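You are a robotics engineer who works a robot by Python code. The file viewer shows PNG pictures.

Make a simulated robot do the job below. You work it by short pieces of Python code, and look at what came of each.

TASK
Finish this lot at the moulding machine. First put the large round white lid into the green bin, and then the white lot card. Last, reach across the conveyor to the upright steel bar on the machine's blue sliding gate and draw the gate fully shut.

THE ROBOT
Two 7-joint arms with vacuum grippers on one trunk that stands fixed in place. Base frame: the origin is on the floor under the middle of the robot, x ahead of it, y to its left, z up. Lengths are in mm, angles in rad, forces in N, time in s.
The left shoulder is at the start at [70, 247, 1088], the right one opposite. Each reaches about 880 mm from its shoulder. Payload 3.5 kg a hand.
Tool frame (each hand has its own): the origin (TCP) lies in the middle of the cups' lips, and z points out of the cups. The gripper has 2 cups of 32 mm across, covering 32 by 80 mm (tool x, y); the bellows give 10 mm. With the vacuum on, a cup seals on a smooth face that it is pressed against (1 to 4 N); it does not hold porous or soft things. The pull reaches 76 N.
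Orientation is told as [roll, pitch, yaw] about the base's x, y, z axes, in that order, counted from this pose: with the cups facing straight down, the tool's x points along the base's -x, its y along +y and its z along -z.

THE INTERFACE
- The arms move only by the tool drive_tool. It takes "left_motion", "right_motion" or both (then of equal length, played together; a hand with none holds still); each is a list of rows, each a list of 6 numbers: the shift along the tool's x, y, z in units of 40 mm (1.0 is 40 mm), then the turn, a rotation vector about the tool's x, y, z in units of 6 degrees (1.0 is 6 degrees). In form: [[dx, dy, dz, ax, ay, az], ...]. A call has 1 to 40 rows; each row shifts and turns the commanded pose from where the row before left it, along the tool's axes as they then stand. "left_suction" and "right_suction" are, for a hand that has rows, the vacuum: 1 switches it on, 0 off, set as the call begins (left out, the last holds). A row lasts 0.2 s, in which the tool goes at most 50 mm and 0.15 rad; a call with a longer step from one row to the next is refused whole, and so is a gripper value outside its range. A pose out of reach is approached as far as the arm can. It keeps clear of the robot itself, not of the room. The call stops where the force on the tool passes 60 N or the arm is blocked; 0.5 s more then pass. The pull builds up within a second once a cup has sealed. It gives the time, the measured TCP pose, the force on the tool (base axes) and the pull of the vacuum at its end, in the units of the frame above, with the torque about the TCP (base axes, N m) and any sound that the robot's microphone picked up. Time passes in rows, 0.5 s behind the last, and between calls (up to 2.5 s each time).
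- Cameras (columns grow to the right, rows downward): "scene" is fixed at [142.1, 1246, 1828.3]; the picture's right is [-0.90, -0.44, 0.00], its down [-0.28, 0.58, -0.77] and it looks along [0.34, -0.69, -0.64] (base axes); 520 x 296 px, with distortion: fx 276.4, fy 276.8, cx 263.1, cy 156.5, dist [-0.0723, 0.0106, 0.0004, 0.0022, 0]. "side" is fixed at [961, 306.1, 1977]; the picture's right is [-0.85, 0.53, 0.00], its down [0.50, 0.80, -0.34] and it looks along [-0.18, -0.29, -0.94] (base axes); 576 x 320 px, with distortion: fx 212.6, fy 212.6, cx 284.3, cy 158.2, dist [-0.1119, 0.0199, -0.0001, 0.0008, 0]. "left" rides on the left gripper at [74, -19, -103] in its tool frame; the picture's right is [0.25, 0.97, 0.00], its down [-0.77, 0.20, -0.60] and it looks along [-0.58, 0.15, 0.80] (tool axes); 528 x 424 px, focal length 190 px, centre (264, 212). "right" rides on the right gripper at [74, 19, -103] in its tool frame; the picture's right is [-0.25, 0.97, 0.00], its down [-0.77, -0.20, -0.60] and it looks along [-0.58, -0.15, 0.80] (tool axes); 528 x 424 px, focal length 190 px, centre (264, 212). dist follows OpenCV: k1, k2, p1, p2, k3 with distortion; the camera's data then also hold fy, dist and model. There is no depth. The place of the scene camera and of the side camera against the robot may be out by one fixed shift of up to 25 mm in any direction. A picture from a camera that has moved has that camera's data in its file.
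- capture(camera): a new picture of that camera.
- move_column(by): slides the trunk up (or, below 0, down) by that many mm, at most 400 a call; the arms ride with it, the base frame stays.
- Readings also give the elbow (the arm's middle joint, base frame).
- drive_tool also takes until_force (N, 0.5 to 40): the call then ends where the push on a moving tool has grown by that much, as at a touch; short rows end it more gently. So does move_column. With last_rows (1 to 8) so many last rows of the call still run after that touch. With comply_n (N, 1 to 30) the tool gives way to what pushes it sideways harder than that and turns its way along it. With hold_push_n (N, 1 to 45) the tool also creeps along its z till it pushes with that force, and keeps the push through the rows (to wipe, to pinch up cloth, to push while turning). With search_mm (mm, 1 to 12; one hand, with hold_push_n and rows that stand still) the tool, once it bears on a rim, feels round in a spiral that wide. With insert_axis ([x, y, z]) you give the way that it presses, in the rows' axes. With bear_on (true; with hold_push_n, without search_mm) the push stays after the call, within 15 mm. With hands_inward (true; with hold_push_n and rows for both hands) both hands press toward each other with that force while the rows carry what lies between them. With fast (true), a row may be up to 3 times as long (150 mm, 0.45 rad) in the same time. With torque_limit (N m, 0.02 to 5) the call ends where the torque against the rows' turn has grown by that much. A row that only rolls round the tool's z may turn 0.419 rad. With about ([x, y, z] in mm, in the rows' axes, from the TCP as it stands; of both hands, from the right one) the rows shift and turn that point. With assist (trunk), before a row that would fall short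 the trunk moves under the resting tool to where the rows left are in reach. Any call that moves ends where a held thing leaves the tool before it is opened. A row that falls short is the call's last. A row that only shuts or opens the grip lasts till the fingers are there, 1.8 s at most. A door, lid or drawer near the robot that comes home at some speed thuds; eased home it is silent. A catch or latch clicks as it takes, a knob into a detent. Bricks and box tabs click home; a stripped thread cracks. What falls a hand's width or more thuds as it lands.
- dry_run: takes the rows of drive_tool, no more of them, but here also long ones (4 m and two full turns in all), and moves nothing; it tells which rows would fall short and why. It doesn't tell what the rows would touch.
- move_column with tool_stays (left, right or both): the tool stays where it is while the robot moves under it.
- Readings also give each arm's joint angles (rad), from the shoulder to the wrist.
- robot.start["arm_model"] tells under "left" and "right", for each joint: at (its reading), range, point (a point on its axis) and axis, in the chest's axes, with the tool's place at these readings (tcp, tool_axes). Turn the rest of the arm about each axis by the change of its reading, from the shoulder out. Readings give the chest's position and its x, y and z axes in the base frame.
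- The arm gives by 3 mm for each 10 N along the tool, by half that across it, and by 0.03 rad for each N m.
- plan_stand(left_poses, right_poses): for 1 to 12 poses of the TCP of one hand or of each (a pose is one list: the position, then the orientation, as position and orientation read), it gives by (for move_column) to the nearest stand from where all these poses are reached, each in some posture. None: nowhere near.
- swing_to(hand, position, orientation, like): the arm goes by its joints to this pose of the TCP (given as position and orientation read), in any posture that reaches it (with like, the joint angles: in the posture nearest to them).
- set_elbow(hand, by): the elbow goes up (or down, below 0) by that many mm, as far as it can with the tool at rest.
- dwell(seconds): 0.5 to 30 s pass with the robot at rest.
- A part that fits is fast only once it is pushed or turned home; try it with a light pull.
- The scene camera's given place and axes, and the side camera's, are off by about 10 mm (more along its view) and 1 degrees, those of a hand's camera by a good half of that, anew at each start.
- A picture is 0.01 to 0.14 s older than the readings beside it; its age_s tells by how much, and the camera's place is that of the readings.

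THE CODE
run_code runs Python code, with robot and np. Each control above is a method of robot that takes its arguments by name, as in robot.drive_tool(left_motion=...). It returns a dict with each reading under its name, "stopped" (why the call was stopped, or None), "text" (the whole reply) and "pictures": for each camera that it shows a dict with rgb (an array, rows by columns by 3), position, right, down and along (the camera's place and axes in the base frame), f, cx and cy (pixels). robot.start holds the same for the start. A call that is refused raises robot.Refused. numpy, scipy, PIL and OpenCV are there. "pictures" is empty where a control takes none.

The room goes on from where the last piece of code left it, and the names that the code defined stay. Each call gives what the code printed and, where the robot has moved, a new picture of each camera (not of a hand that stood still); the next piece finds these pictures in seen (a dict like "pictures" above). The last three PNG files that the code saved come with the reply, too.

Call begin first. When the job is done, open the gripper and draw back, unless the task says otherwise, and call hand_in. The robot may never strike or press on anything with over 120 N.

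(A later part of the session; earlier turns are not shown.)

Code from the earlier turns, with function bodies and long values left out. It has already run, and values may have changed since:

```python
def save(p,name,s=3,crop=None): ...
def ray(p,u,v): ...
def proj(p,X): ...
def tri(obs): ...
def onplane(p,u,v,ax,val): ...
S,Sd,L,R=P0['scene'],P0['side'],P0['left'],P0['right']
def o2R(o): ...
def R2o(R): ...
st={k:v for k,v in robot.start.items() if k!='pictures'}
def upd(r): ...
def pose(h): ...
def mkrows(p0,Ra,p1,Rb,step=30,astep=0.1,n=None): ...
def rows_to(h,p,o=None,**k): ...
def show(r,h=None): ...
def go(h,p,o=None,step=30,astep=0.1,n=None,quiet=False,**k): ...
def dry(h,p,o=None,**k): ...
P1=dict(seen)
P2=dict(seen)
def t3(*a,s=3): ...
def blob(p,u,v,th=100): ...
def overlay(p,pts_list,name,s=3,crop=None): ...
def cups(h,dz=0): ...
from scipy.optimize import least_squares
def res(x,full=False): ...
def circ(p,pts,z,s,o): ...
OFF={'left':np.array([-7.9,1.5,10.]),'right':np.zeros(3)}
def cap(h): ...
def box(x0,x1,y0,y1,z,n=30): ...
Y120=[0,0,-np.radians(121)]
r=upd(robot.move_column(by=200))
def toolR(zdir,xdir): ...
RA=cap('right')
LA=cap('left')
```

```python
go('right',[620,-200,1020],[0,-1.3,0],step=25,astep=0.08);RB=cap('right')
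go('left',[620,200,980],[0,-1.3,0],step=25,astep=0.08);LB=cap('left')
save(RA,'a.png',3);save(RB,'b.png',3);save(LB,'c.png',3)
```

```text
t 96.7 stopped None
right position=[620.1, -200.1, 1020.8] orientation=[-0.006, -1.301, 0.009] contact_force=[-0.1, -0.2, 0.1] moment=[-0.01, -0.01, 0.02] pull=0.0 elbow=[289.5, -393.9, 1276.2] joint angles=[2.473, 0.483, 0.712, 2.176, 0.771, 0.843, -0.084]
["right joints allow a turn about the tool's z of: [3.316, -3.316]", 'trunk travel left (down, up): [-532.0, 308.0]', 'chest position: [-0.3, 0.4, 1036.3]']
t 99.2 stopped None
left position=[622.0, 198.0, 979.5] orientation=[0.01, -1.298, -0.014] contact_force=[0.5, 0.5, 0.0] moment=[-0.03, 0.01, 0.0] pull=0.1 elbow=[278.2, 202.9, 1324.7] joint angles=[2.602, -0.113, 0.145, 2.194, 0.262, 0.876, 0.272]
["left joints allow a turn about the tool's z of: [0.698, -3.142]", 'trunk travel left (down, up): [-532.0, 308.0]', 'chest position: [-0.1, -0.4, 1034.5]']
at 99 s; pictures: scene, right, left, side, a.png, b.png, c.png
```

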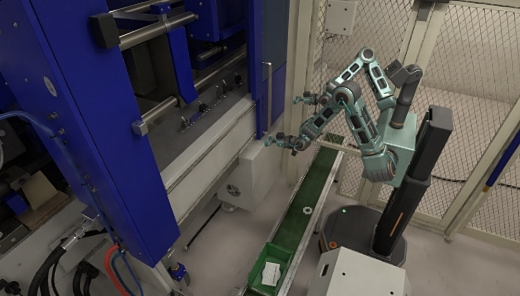

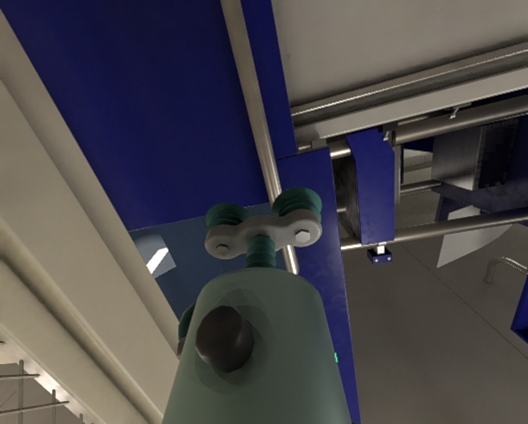

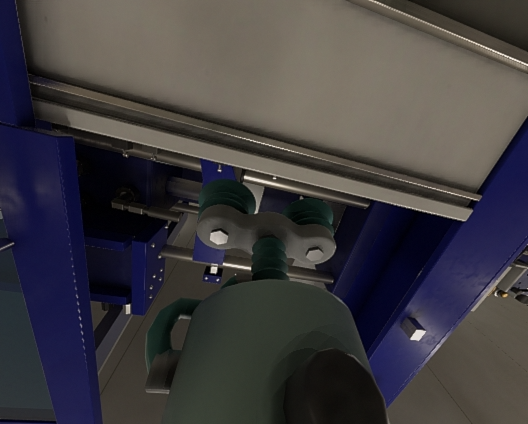

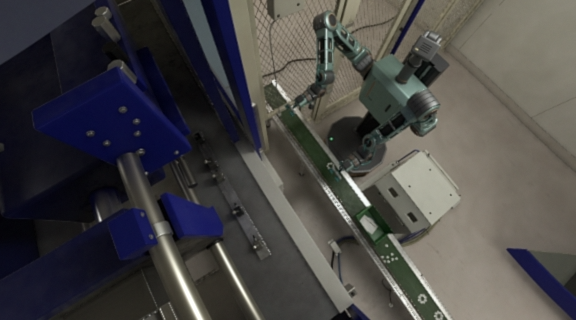

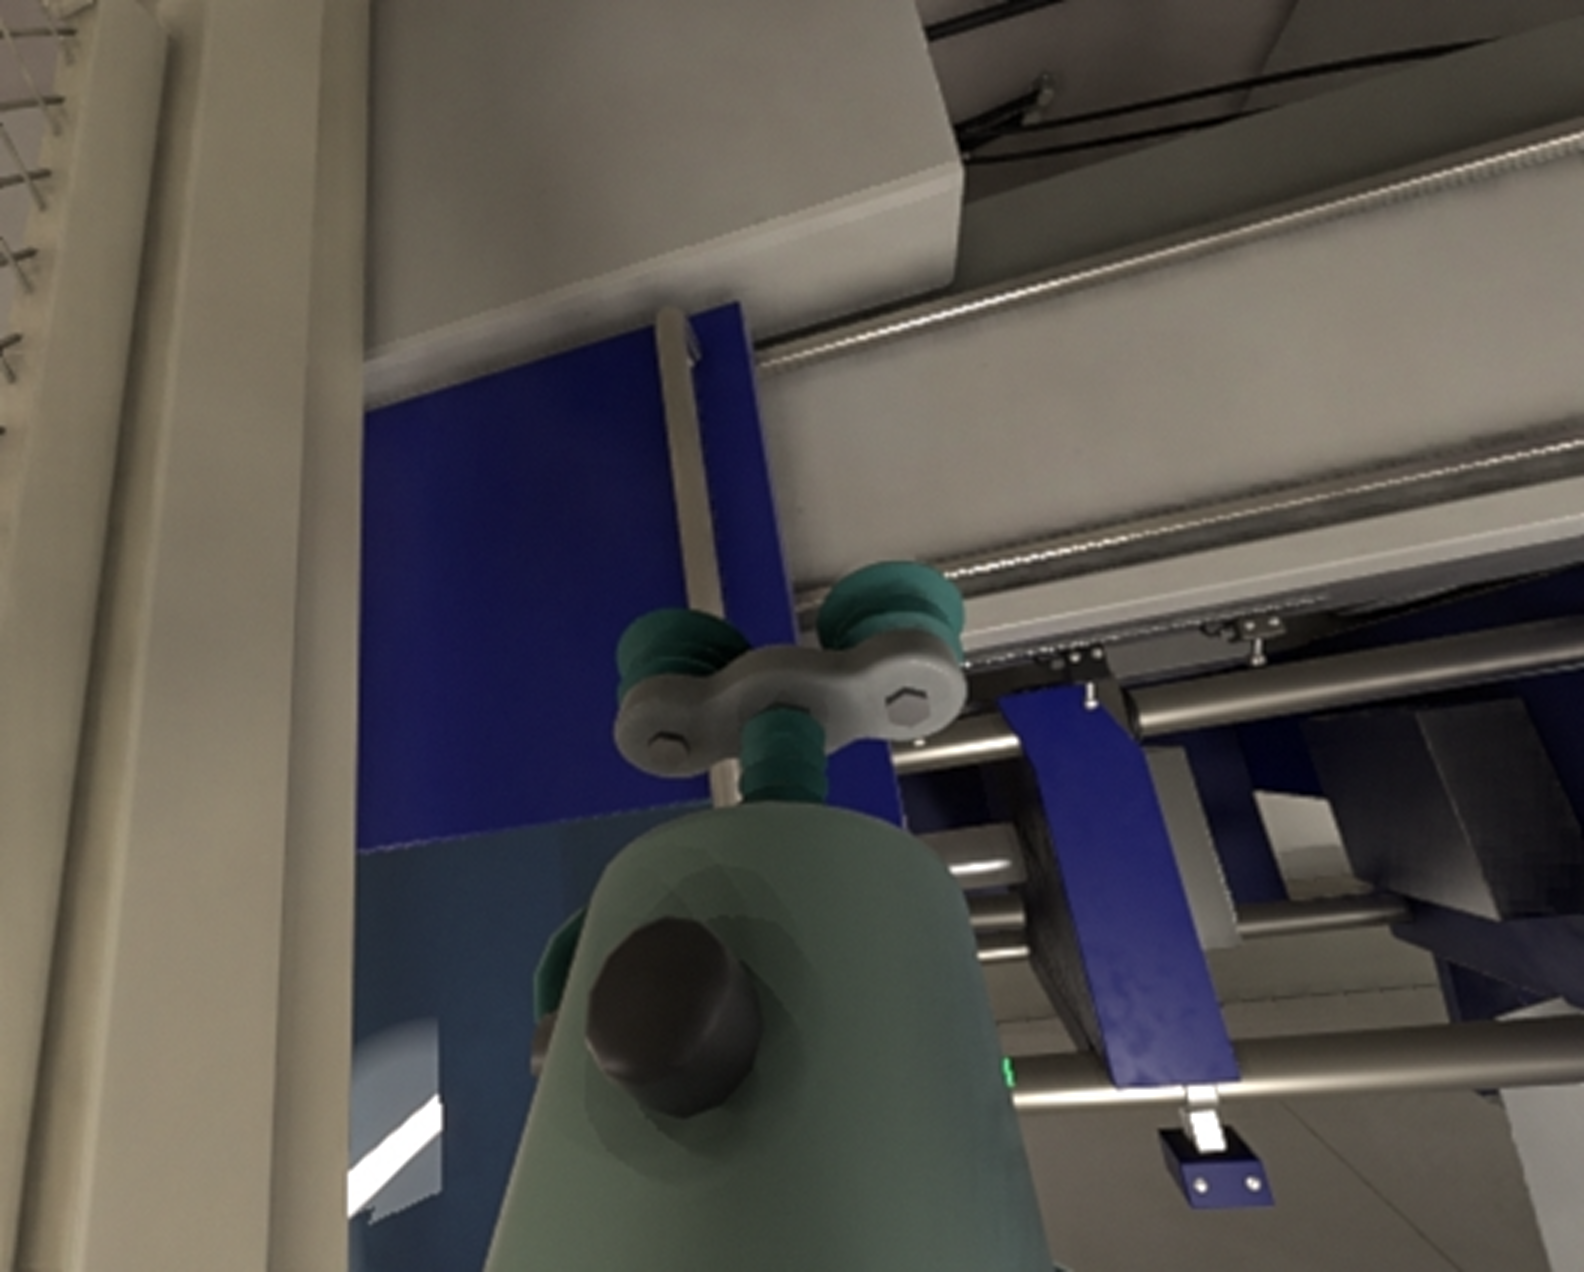

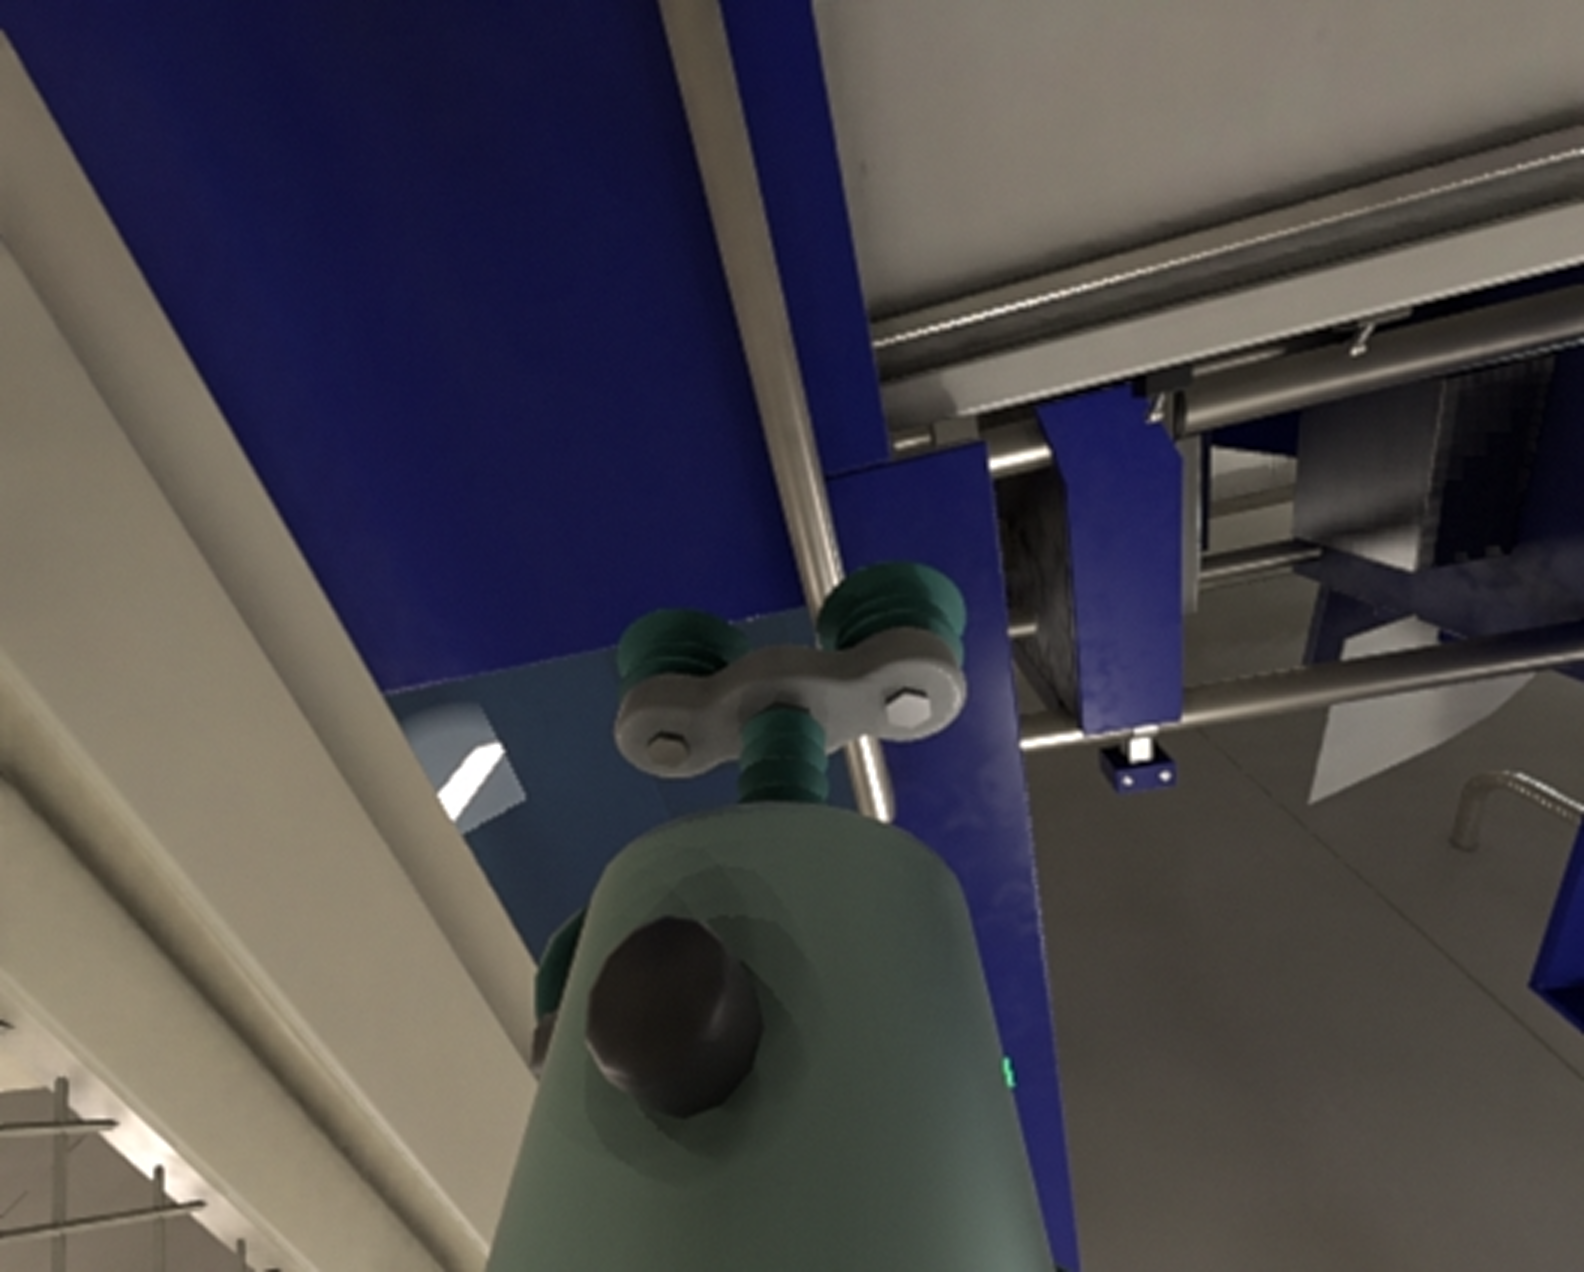

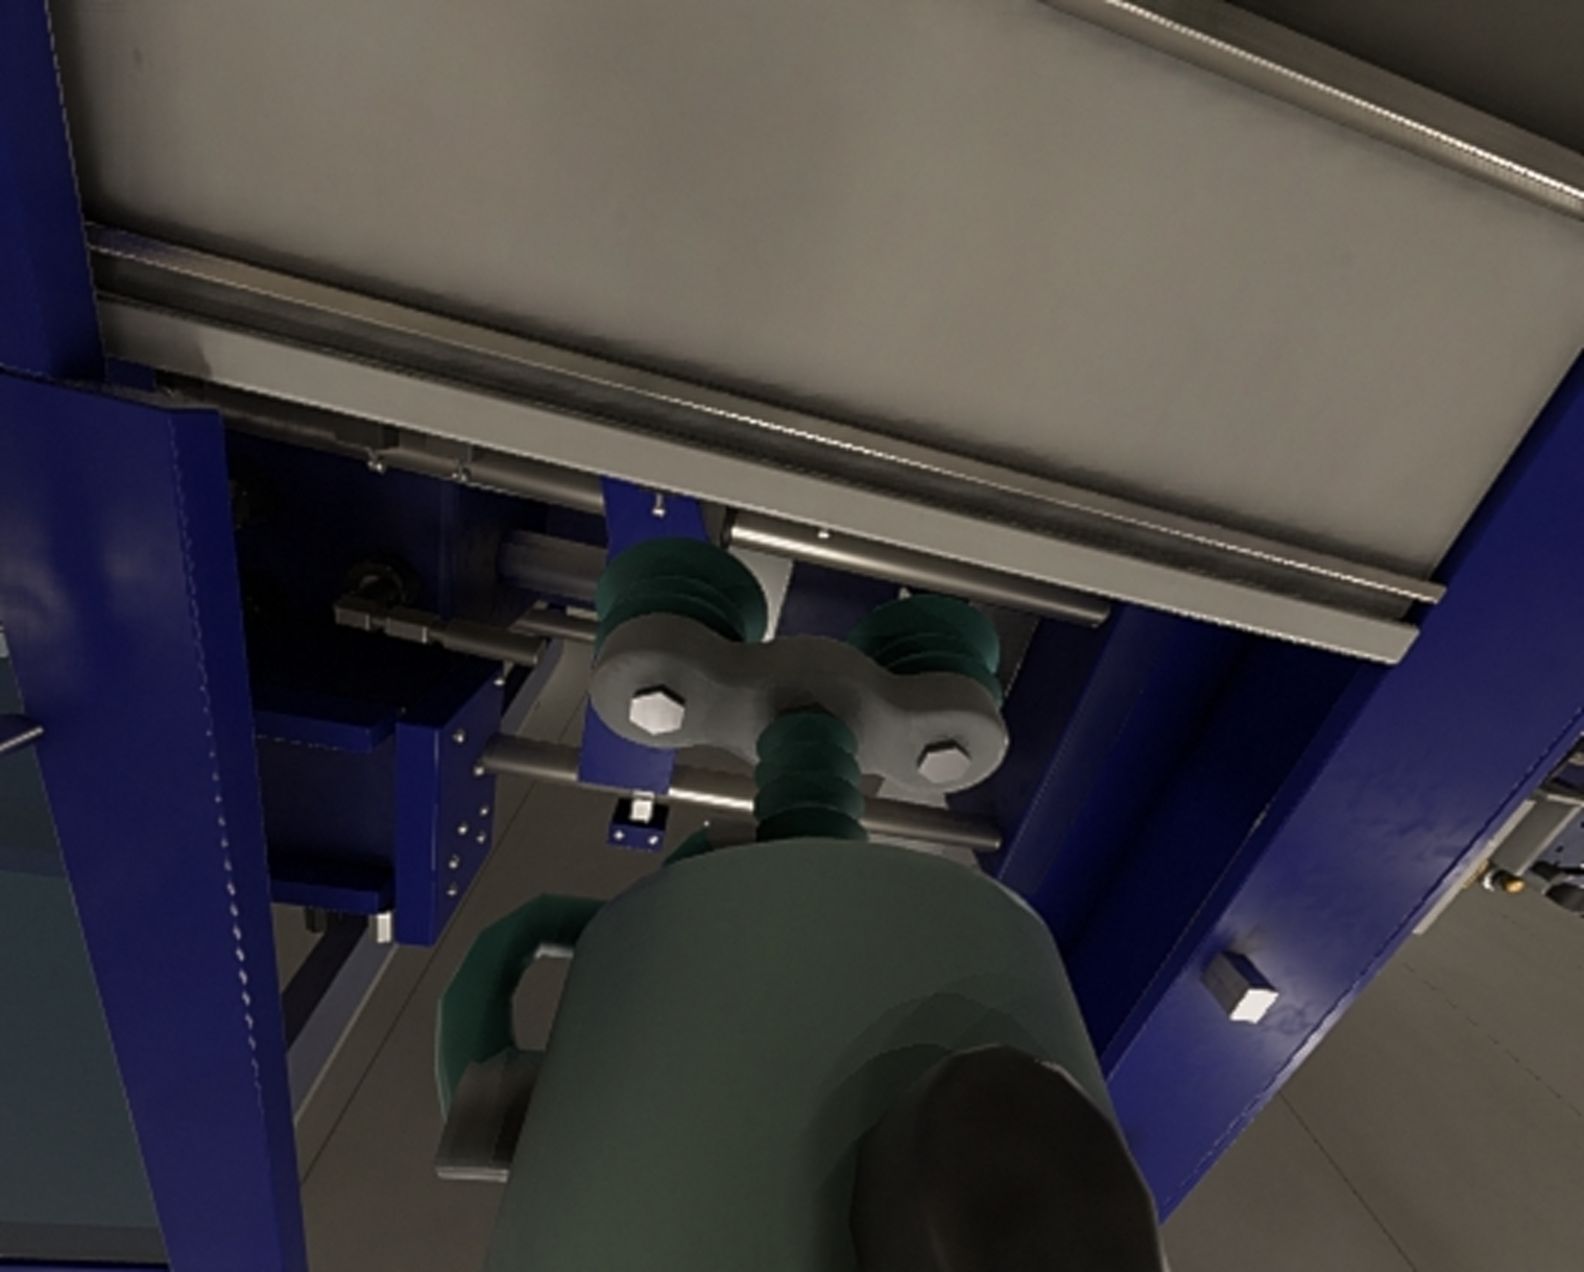

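```python
clR=[(618,665),(625,635),(650,613),(680,608),(715,618),(745,642)]
crR=[(818,625),(830,592),(860,570),(900,561),(940,572),(962,597),(966,620)]
pp,Rm=pose('right')
def res(x):
    out=[]
    for pts,sy in((clR,-24),(crR,24)):
        for u,v in pts:
            o,d=ray(RB,u/3-.5,v/3-.5)
            o=Rm.T@(o-pp)+x[:3];d=Rm.T@d
            X=o-d*o[2]/d[2]
            out.append(np.hypot(X[0],X[1]-sy)-16)
    return out
s=least_squares(res,[0,0,0.]);print(s.x,np.round(s.fun,2), Rm.T@(RB['position']-pp))
print('gate step corner',t3((RB,985,443),(LB,172,410)))
print('gate step inner',t3((RB,890,457),(LB,38,378)))
print('gate low corner',t3((RA,738,301),(L,183,598)))
print('bar bottom',t3((RA,671,318),(L,78,562),(P1['left'],30,662)))
print('bar top',t3((RB,878,812),(R,468,1243)))
print('fixed bottom corner',t3((LA,1055,425),(P1['left'],965,803),(R,1357,555)))
print('rail end',t3((LA,1035,745),(LB,1443,592)))
save(LA,'a.png',3);save(seen['side'],'b.png',5,(230,0,460,180));save(seen['scene'],'c.png',5,(240,0,460,200))
```

```text
[ 3.09188022  2.57323825 -0.36883286] [-0.1  -0.37  0.31  0.4  -0.18 -0.27  0.12  0.18 -0.14 -0.1  -0.1   0.
  0.28] [  73.53476322   19.2877638  -101.58007071]
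gate step corner (array([ 844.5, -104.5, 1015.5]), [1.5, 1.5])
gate step inner (array([ 839. , -157. , 1011.7]), [0.4, 0.4])
gate low corner (array([ 849. , -155.2,  689.1]), [9.7, 9.7])
bar bottom (array([ 786. , -197. ,  741.1]), [4.8, 3.4, 4.5])
bar top (array([ 798.7, -206.5, 1217.3]), [0.2, 0.2])
fixed bottom corner (array([909.9, 714.1, 619.2]), [5.4, 6.6, 1.2])
rail end (array([879.2, 692.2, 945.2]), [1.7, 1.7])
at 99 s; pictures: a.png, b.png, c.png
```

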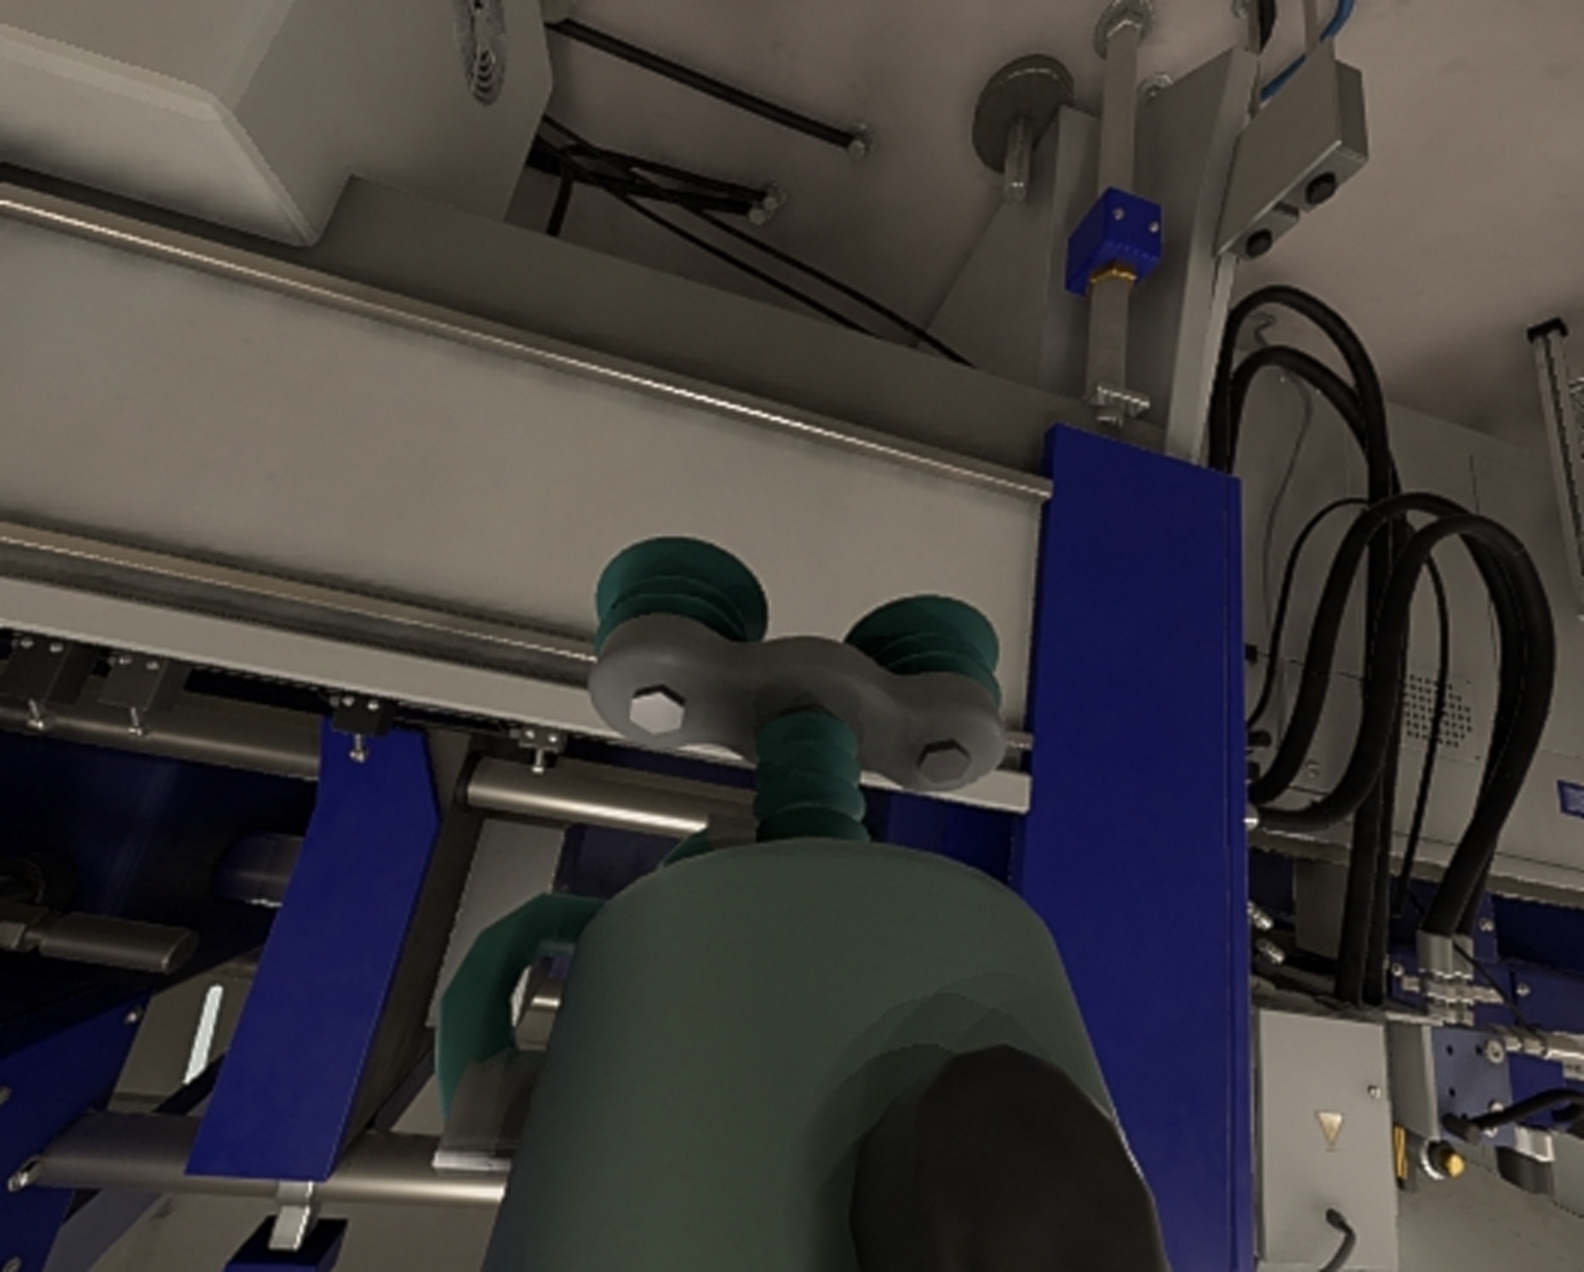

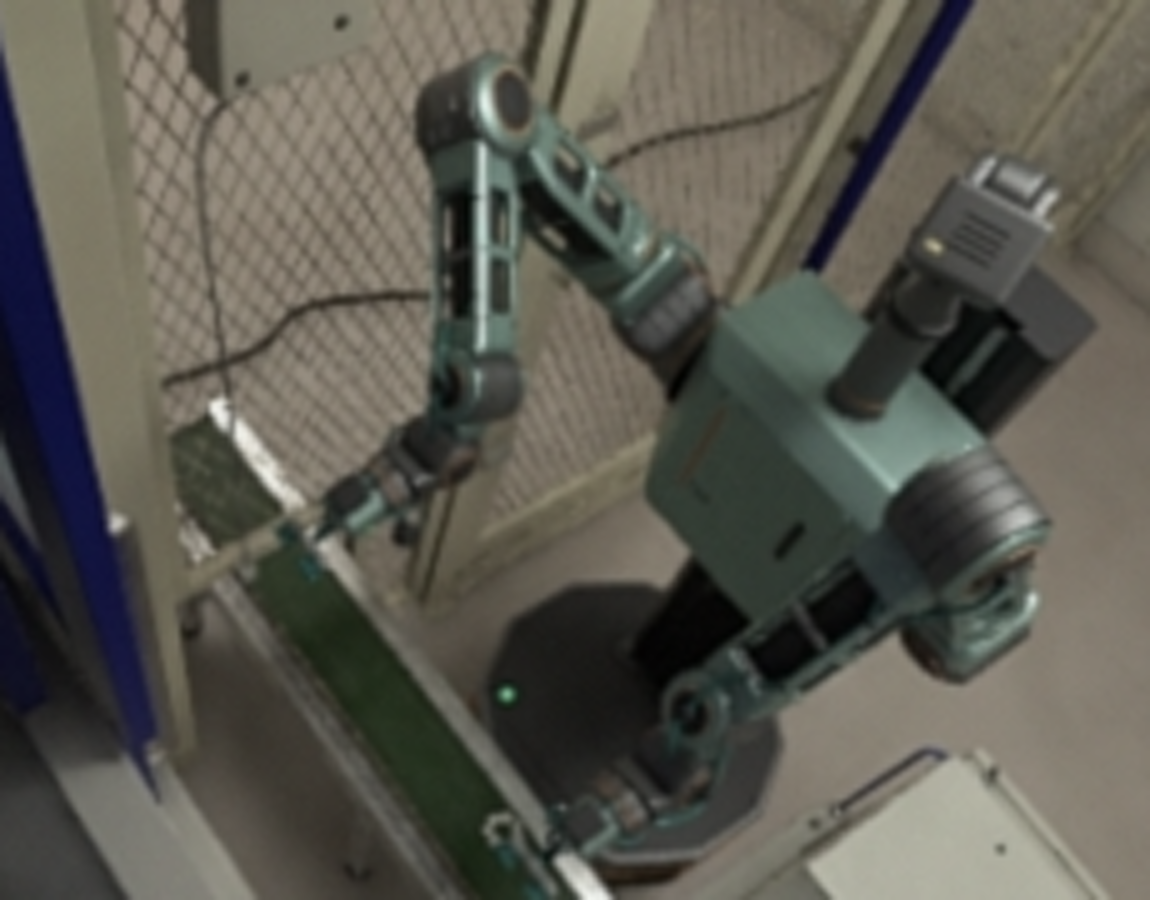

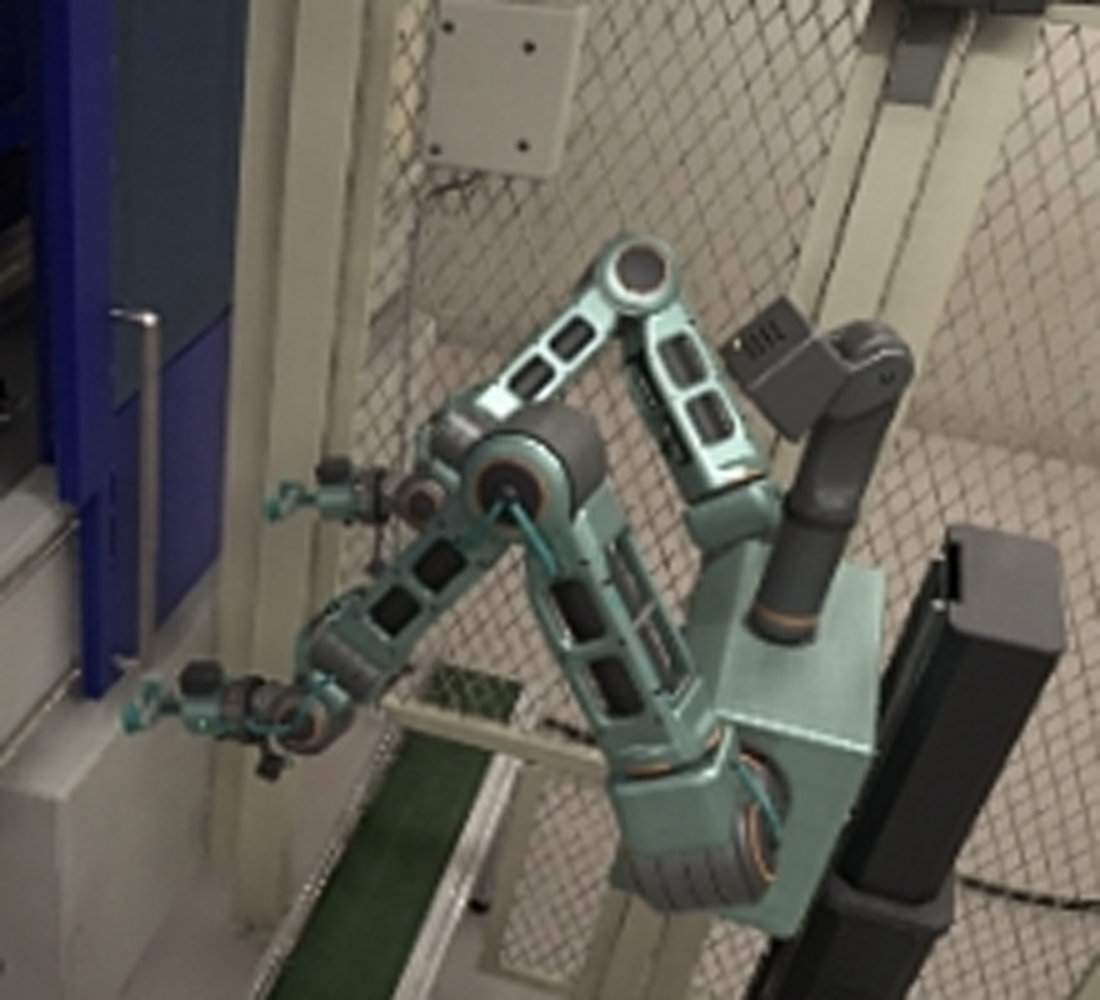

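```python
print('jbox',tri([(S,240+434/5-.5,150/5-.5),(Sd,230+241/5-.5,79/5-.5)]),tri([(S,240+523/5-.5,146/5-.5),(Sd,230+342/5-.5,22/5-.5)]))
print('crossbar end',t3((R,272,262),(P1['right'],458,330)), t3((R,400,470),(P1['right'],538,478),(P2['right'],440,545)))
print('crossbar end2',t3((S,1105,465),(Sd,957,268)))
print('post',onplane(RA,122,100,0,720),onplane(RB,130,230,0,720),onplane(RA,122,100,0,680),onplane(RB,130,230,0,680))
print('stop block',t3((LB,1255,1003),(S,430,392)), t3((LB,1255,1003),(Sd,1058,872)))
r=upd(robot.set_elbow(hand='right',by=60));show(r,'right')
```

```text
jbox (array([ 542.1, -415.1, 1392.9]), [5.9, 5.9]) (array([ 442.6, -415.4, 1409.5]), [5.0, 5.0])
crossbar end (array([ 333.9, -364.9,  697.3]), [41.2, 41.2]) (array([ 532.3, -487.7,  520.1]), [13.2, 21.5, 8.4])
crossbar end2 (array([ 126.8, -493. ,  550.2]), [4.0, 4.0])
post [ 720.  -397.2  709. ] [ 720.  -400.9 1045.7] [ 680.  -353.6  761.7] [ 680.  -360.7 1033.1]
stop block (array([ 839.9,  734.4, 1315.7]), [8.4, 8.4]) (array([ 821.8,  595.9, 1230.5]), [54.0, 54.0])
t 100.3 stopped None
right position=[620.1, -201.2, 1021.4] orientation=[0.002, -1.301, 0.004] contact_force=[-0.2, 0.9, 1.0] moment=[-0.02, 0.0, -0.01] pull=0.0 elbow=[263.9, -301.1, 1332.7] joint angles=[2.648, 0.182, 0.368, 2.187, 0.459, 0.794, 0.079]
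['trunk travel left (down, up): [-532.0, 308.0]', 'chest position: [-0.3, -0.5, 1034.2]']
at 100 s; pictures: scene, side
```

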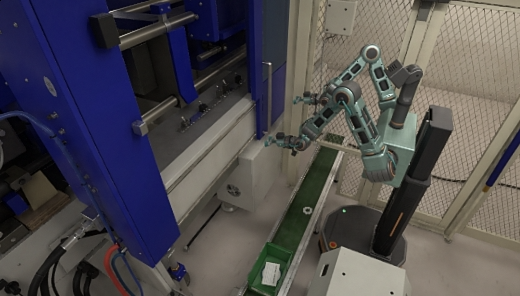

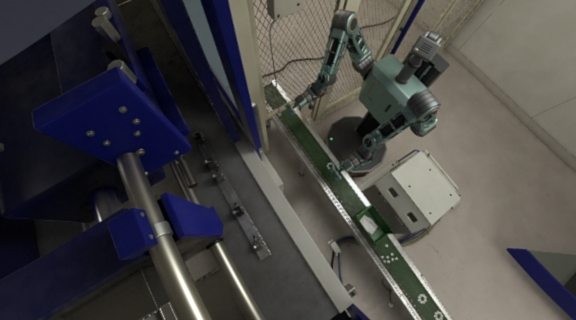

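```python
OFF['right']=np.array([4.5,2.5,-4.])
go('left',[580,420,980],[0,-1.3,0],step=30)
r=upd(robot.move_column(by=-60));show(r)
def TR(psi,s=1):
    a=np.radians(psi);return toolR([np.cos(a),np.sin(a),0],[-s*np.sin(a),s*np.cos(a),0])
def path(h,wps,step=30,astep=0.1):
    p0,Ra=pose(h);rows=[]
    for p,Rb in wps:
        rows+=mkrows(p0,Ra,p,Rb,step=step,astep=astep);p0=np.array(p,float);Ra=Rb
    return rows
def drypath(h,wps):
    rows=path(h,wps,step=50,astep=0.15);print(len(rows),robot.dry_run(**{h+'_motion':rows})['text'])
drypath('right',[([700,-220,960],TR(0)),([820,-250,960],TR(0)),([820,-100,960],TR(10)),([822,100,960],TR(22)),([822,200,960],TR(30))])
drypath('left',[([700,50,960],TR(0)),([820,50,960],TR(0)),([820,350,960],TR(8)),([822,600,960],TR(25)),([822,620,960],TR(26)),([822,640,960],TR(27)),([822,660,960],TR(28))])
```

```text
t 102.4 stopped None
left position=[578.1, 421.3, 979.0] orientation=[0.006, -1.3, -0.012] contact_force=[-0.1, 0.4, 0.0] moment=[-0.01, -0.02, -0.01] pull=0.0 elbow=[217.6, 435.2, 1298.3] joint angles=[2.728, 0.531, -0.435, 2.19, -0.653, 0.646, -0.902]
["left joints allow a turn about the tool's z of: [2.269, -4.189]", 'trunk travel left (down, up): [-532.0, 308.0]', 'chest position: [-0.2, 0.1, 1034.2]']
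t 103.7 stopped None
left position=[578.7, 422.0, 921.2] orientation=[0.011, -1.301, -0.012] contact_force=[0.9, -0.3, -0.1] moment=[0.0, 0.0, -0.03] pull=0.1 elbow=[215.6, 439.5, 1240.8] joint angles=[2.728, 0.531, -0.435, 2.192, -0.653, 0.648, -0.904]
right position=[620.2, -200.7, 960.9] orientation=[-0.002, -1.3, 0.005] contact_force=[1.0, -0.2, -0.3] moment=[0.0, 0.03, 0.01] pull=0.0 elbow=[262.8, -300.8, 1273.4] joint angles=[2.648, 0.176, 0.365, 2.187, 0.456, 0.796, 0.08]
['trunk travel left (down, up): [-472.0, 368.0]', 'chest position: [-0.8, -0.4, 976.0]']
24 every row is in reach
29 every row is in reach
at 104 s; pictures: scene, right, left, side
```

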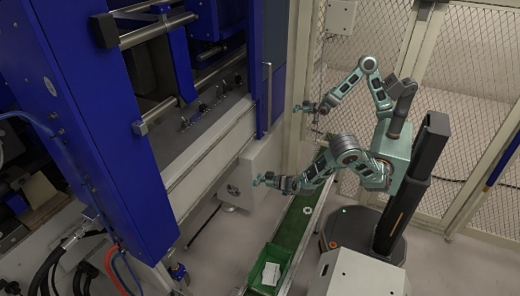

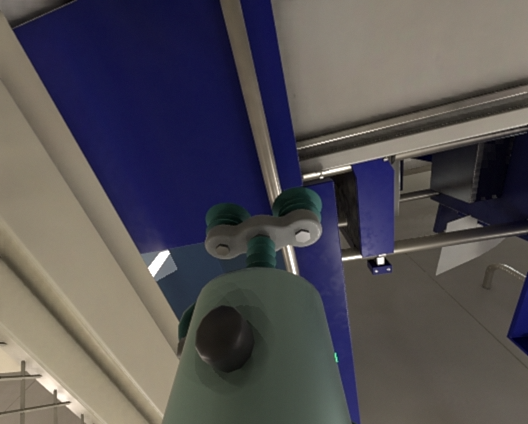

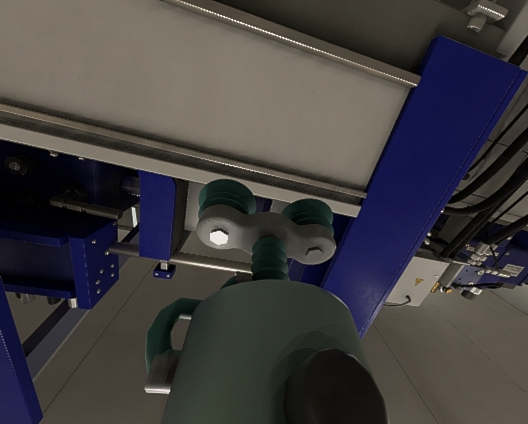

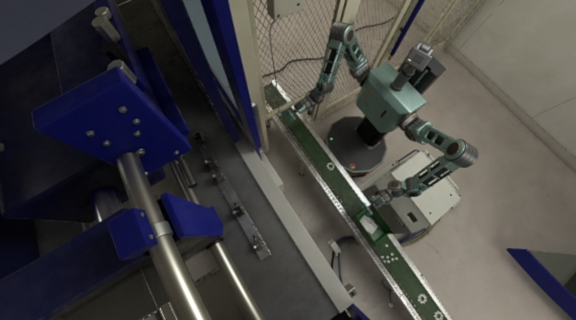

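```python
r=go('right',[700,-130,960],TR(0),step=20,astep=0.1);RC=cap('right')
print(pose('right')[1].round(3))
if r['right_elbow'][1]>-340:
    r=go('right',[740,-255,960],TR(0),step=15);RD=cap('right')
    save(RD,'b.png',3)
save(RC,'a.png',3)
```

```text
t 107.9 stopped None
right position=[700.6, -128.5, 959.3] orientation=[1.566, 0.003, -1.573] contact_force=[0.6, 0.0, 0.6] moment=[0.02, -0.02, 0.0] pull=0.0 elbow=[366.8, -355.3, 1142.0] joint angles=[2.14, 0.375, 0.901, 1.866, 0.625, 1.159, 1.222]
["right joints allow a turn about the tool's z of: [4.712, -1.92]", 'trunk travel left (down, up): [-472.0, 368.0]', 'chest position: [-0.7, -0.5, 976.0]']
[[ 0.002  0.005  1.   ]
 [ 1.    -0.003 -0.002]
 [ 0.003  1.    -0.005]]
at 108 s; pictures: scene, right, side, a.png
```

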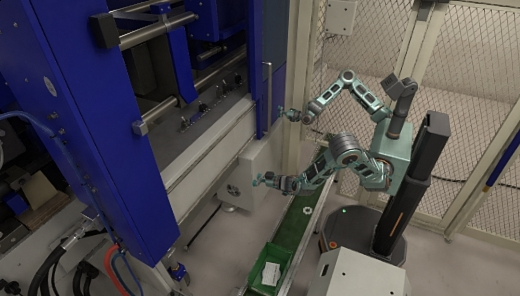

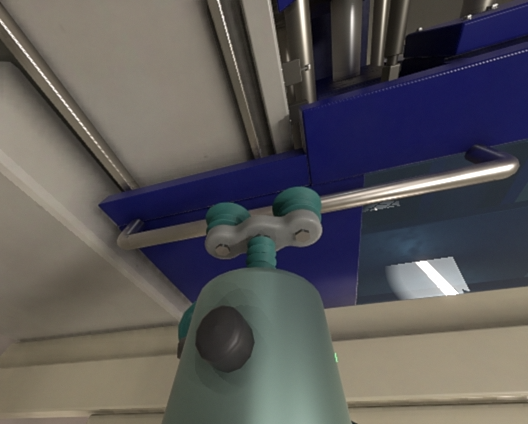

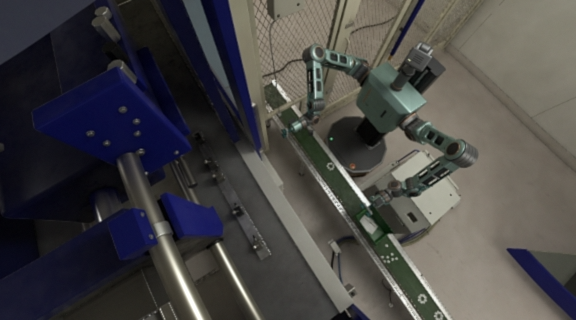

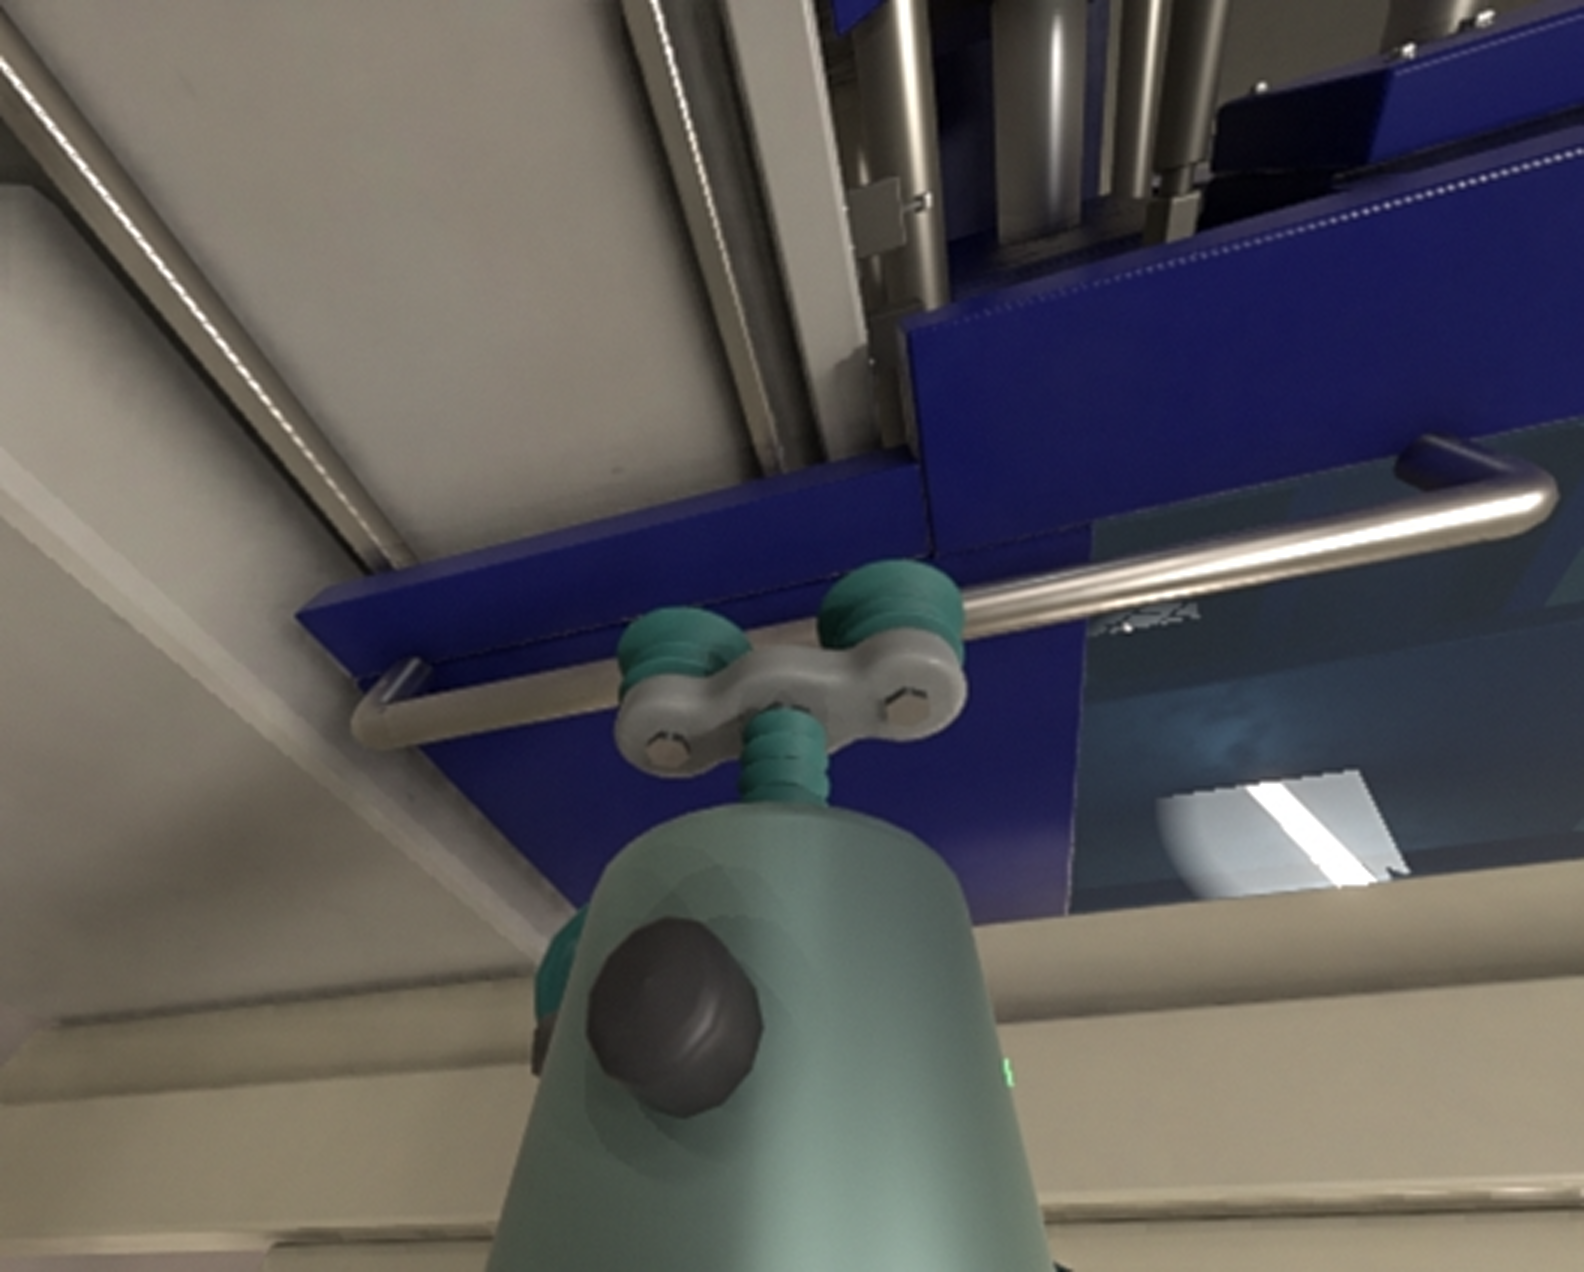

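```python
r=upd(robot.set_elbow(hand='right',by=95));show(r,'right')
r=go('right',[720,-190,960],TR(0),step=15)
if r['right_elbow'][1]<-330:
    r=upd(robot.set_elbow(hand='right',by=40));show(r,'right')
r=go('right',[740,-250,960],TR(0),step=15);RD=cap('right')
save(RD,'b.png',3)
```

```text
t 109.2 stopped None
right position=[700.9, -129.0, 959.3] orientation=[1.566, 0.003, -1.573] contact_force=[0.2, -0.4, -0.1] moment=[0.0, 0.0, 0.05] pull=0.0 elbow=[334.3, -213.3, 1211.1] joint angles=[2.389, -0.056, 0.438, 1.861, 0.684, 0.991, 1.899]
['right hand out of reach, approached as far as the arm can: row 1', 'trunk travel left (down, up): [-472.0, 368.0]', 'chest position: [0.0, -0.9, 974.6]']
t 110.7 stopped None
right position=[718.7, -191.1, 959.7] orientation=[1.566, 0.003, -1.573] contact_force=[0.2, 0.2, -1.0] moment=[0.0, -0.01, 0.0] pull=0.1 elbow=[330.2, -231.2, 1223.6] joint angles=[2.417, -0.03, 0.208, 1.855, 0.33, 0.995, 1.737]
["right joints allow a turn about the tool's z of: [4.189, -0.524]", 'trunk travel left (down, up): [-472.0, 368.0]', 'chest position: [-0.1, 1.3, 976.1]']
t 112.2 stopped None
right position=[741.0, -247.4, 960.3] orientation=[1.581, -0.002, -1.564] contact_force=[0.0, -0.5, -0.4] moment=[-0.02, 0.02, 0.0] pull=0.0 elbow=[335.0, -234.0, 1212.9] joint angles=[2.393, -0.04, -0.045, 1.789, -0.023, 0.974, 1.609]
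["right joints allow a turn about the tool's z of: [3.84, -0.698]", 'trunk travel left (down, up): [-472.0, 368.0]', 'chest position: [-0.1, 1.1, 975.7]']
at 112 s; pictures: scene, right, side, b.png
```

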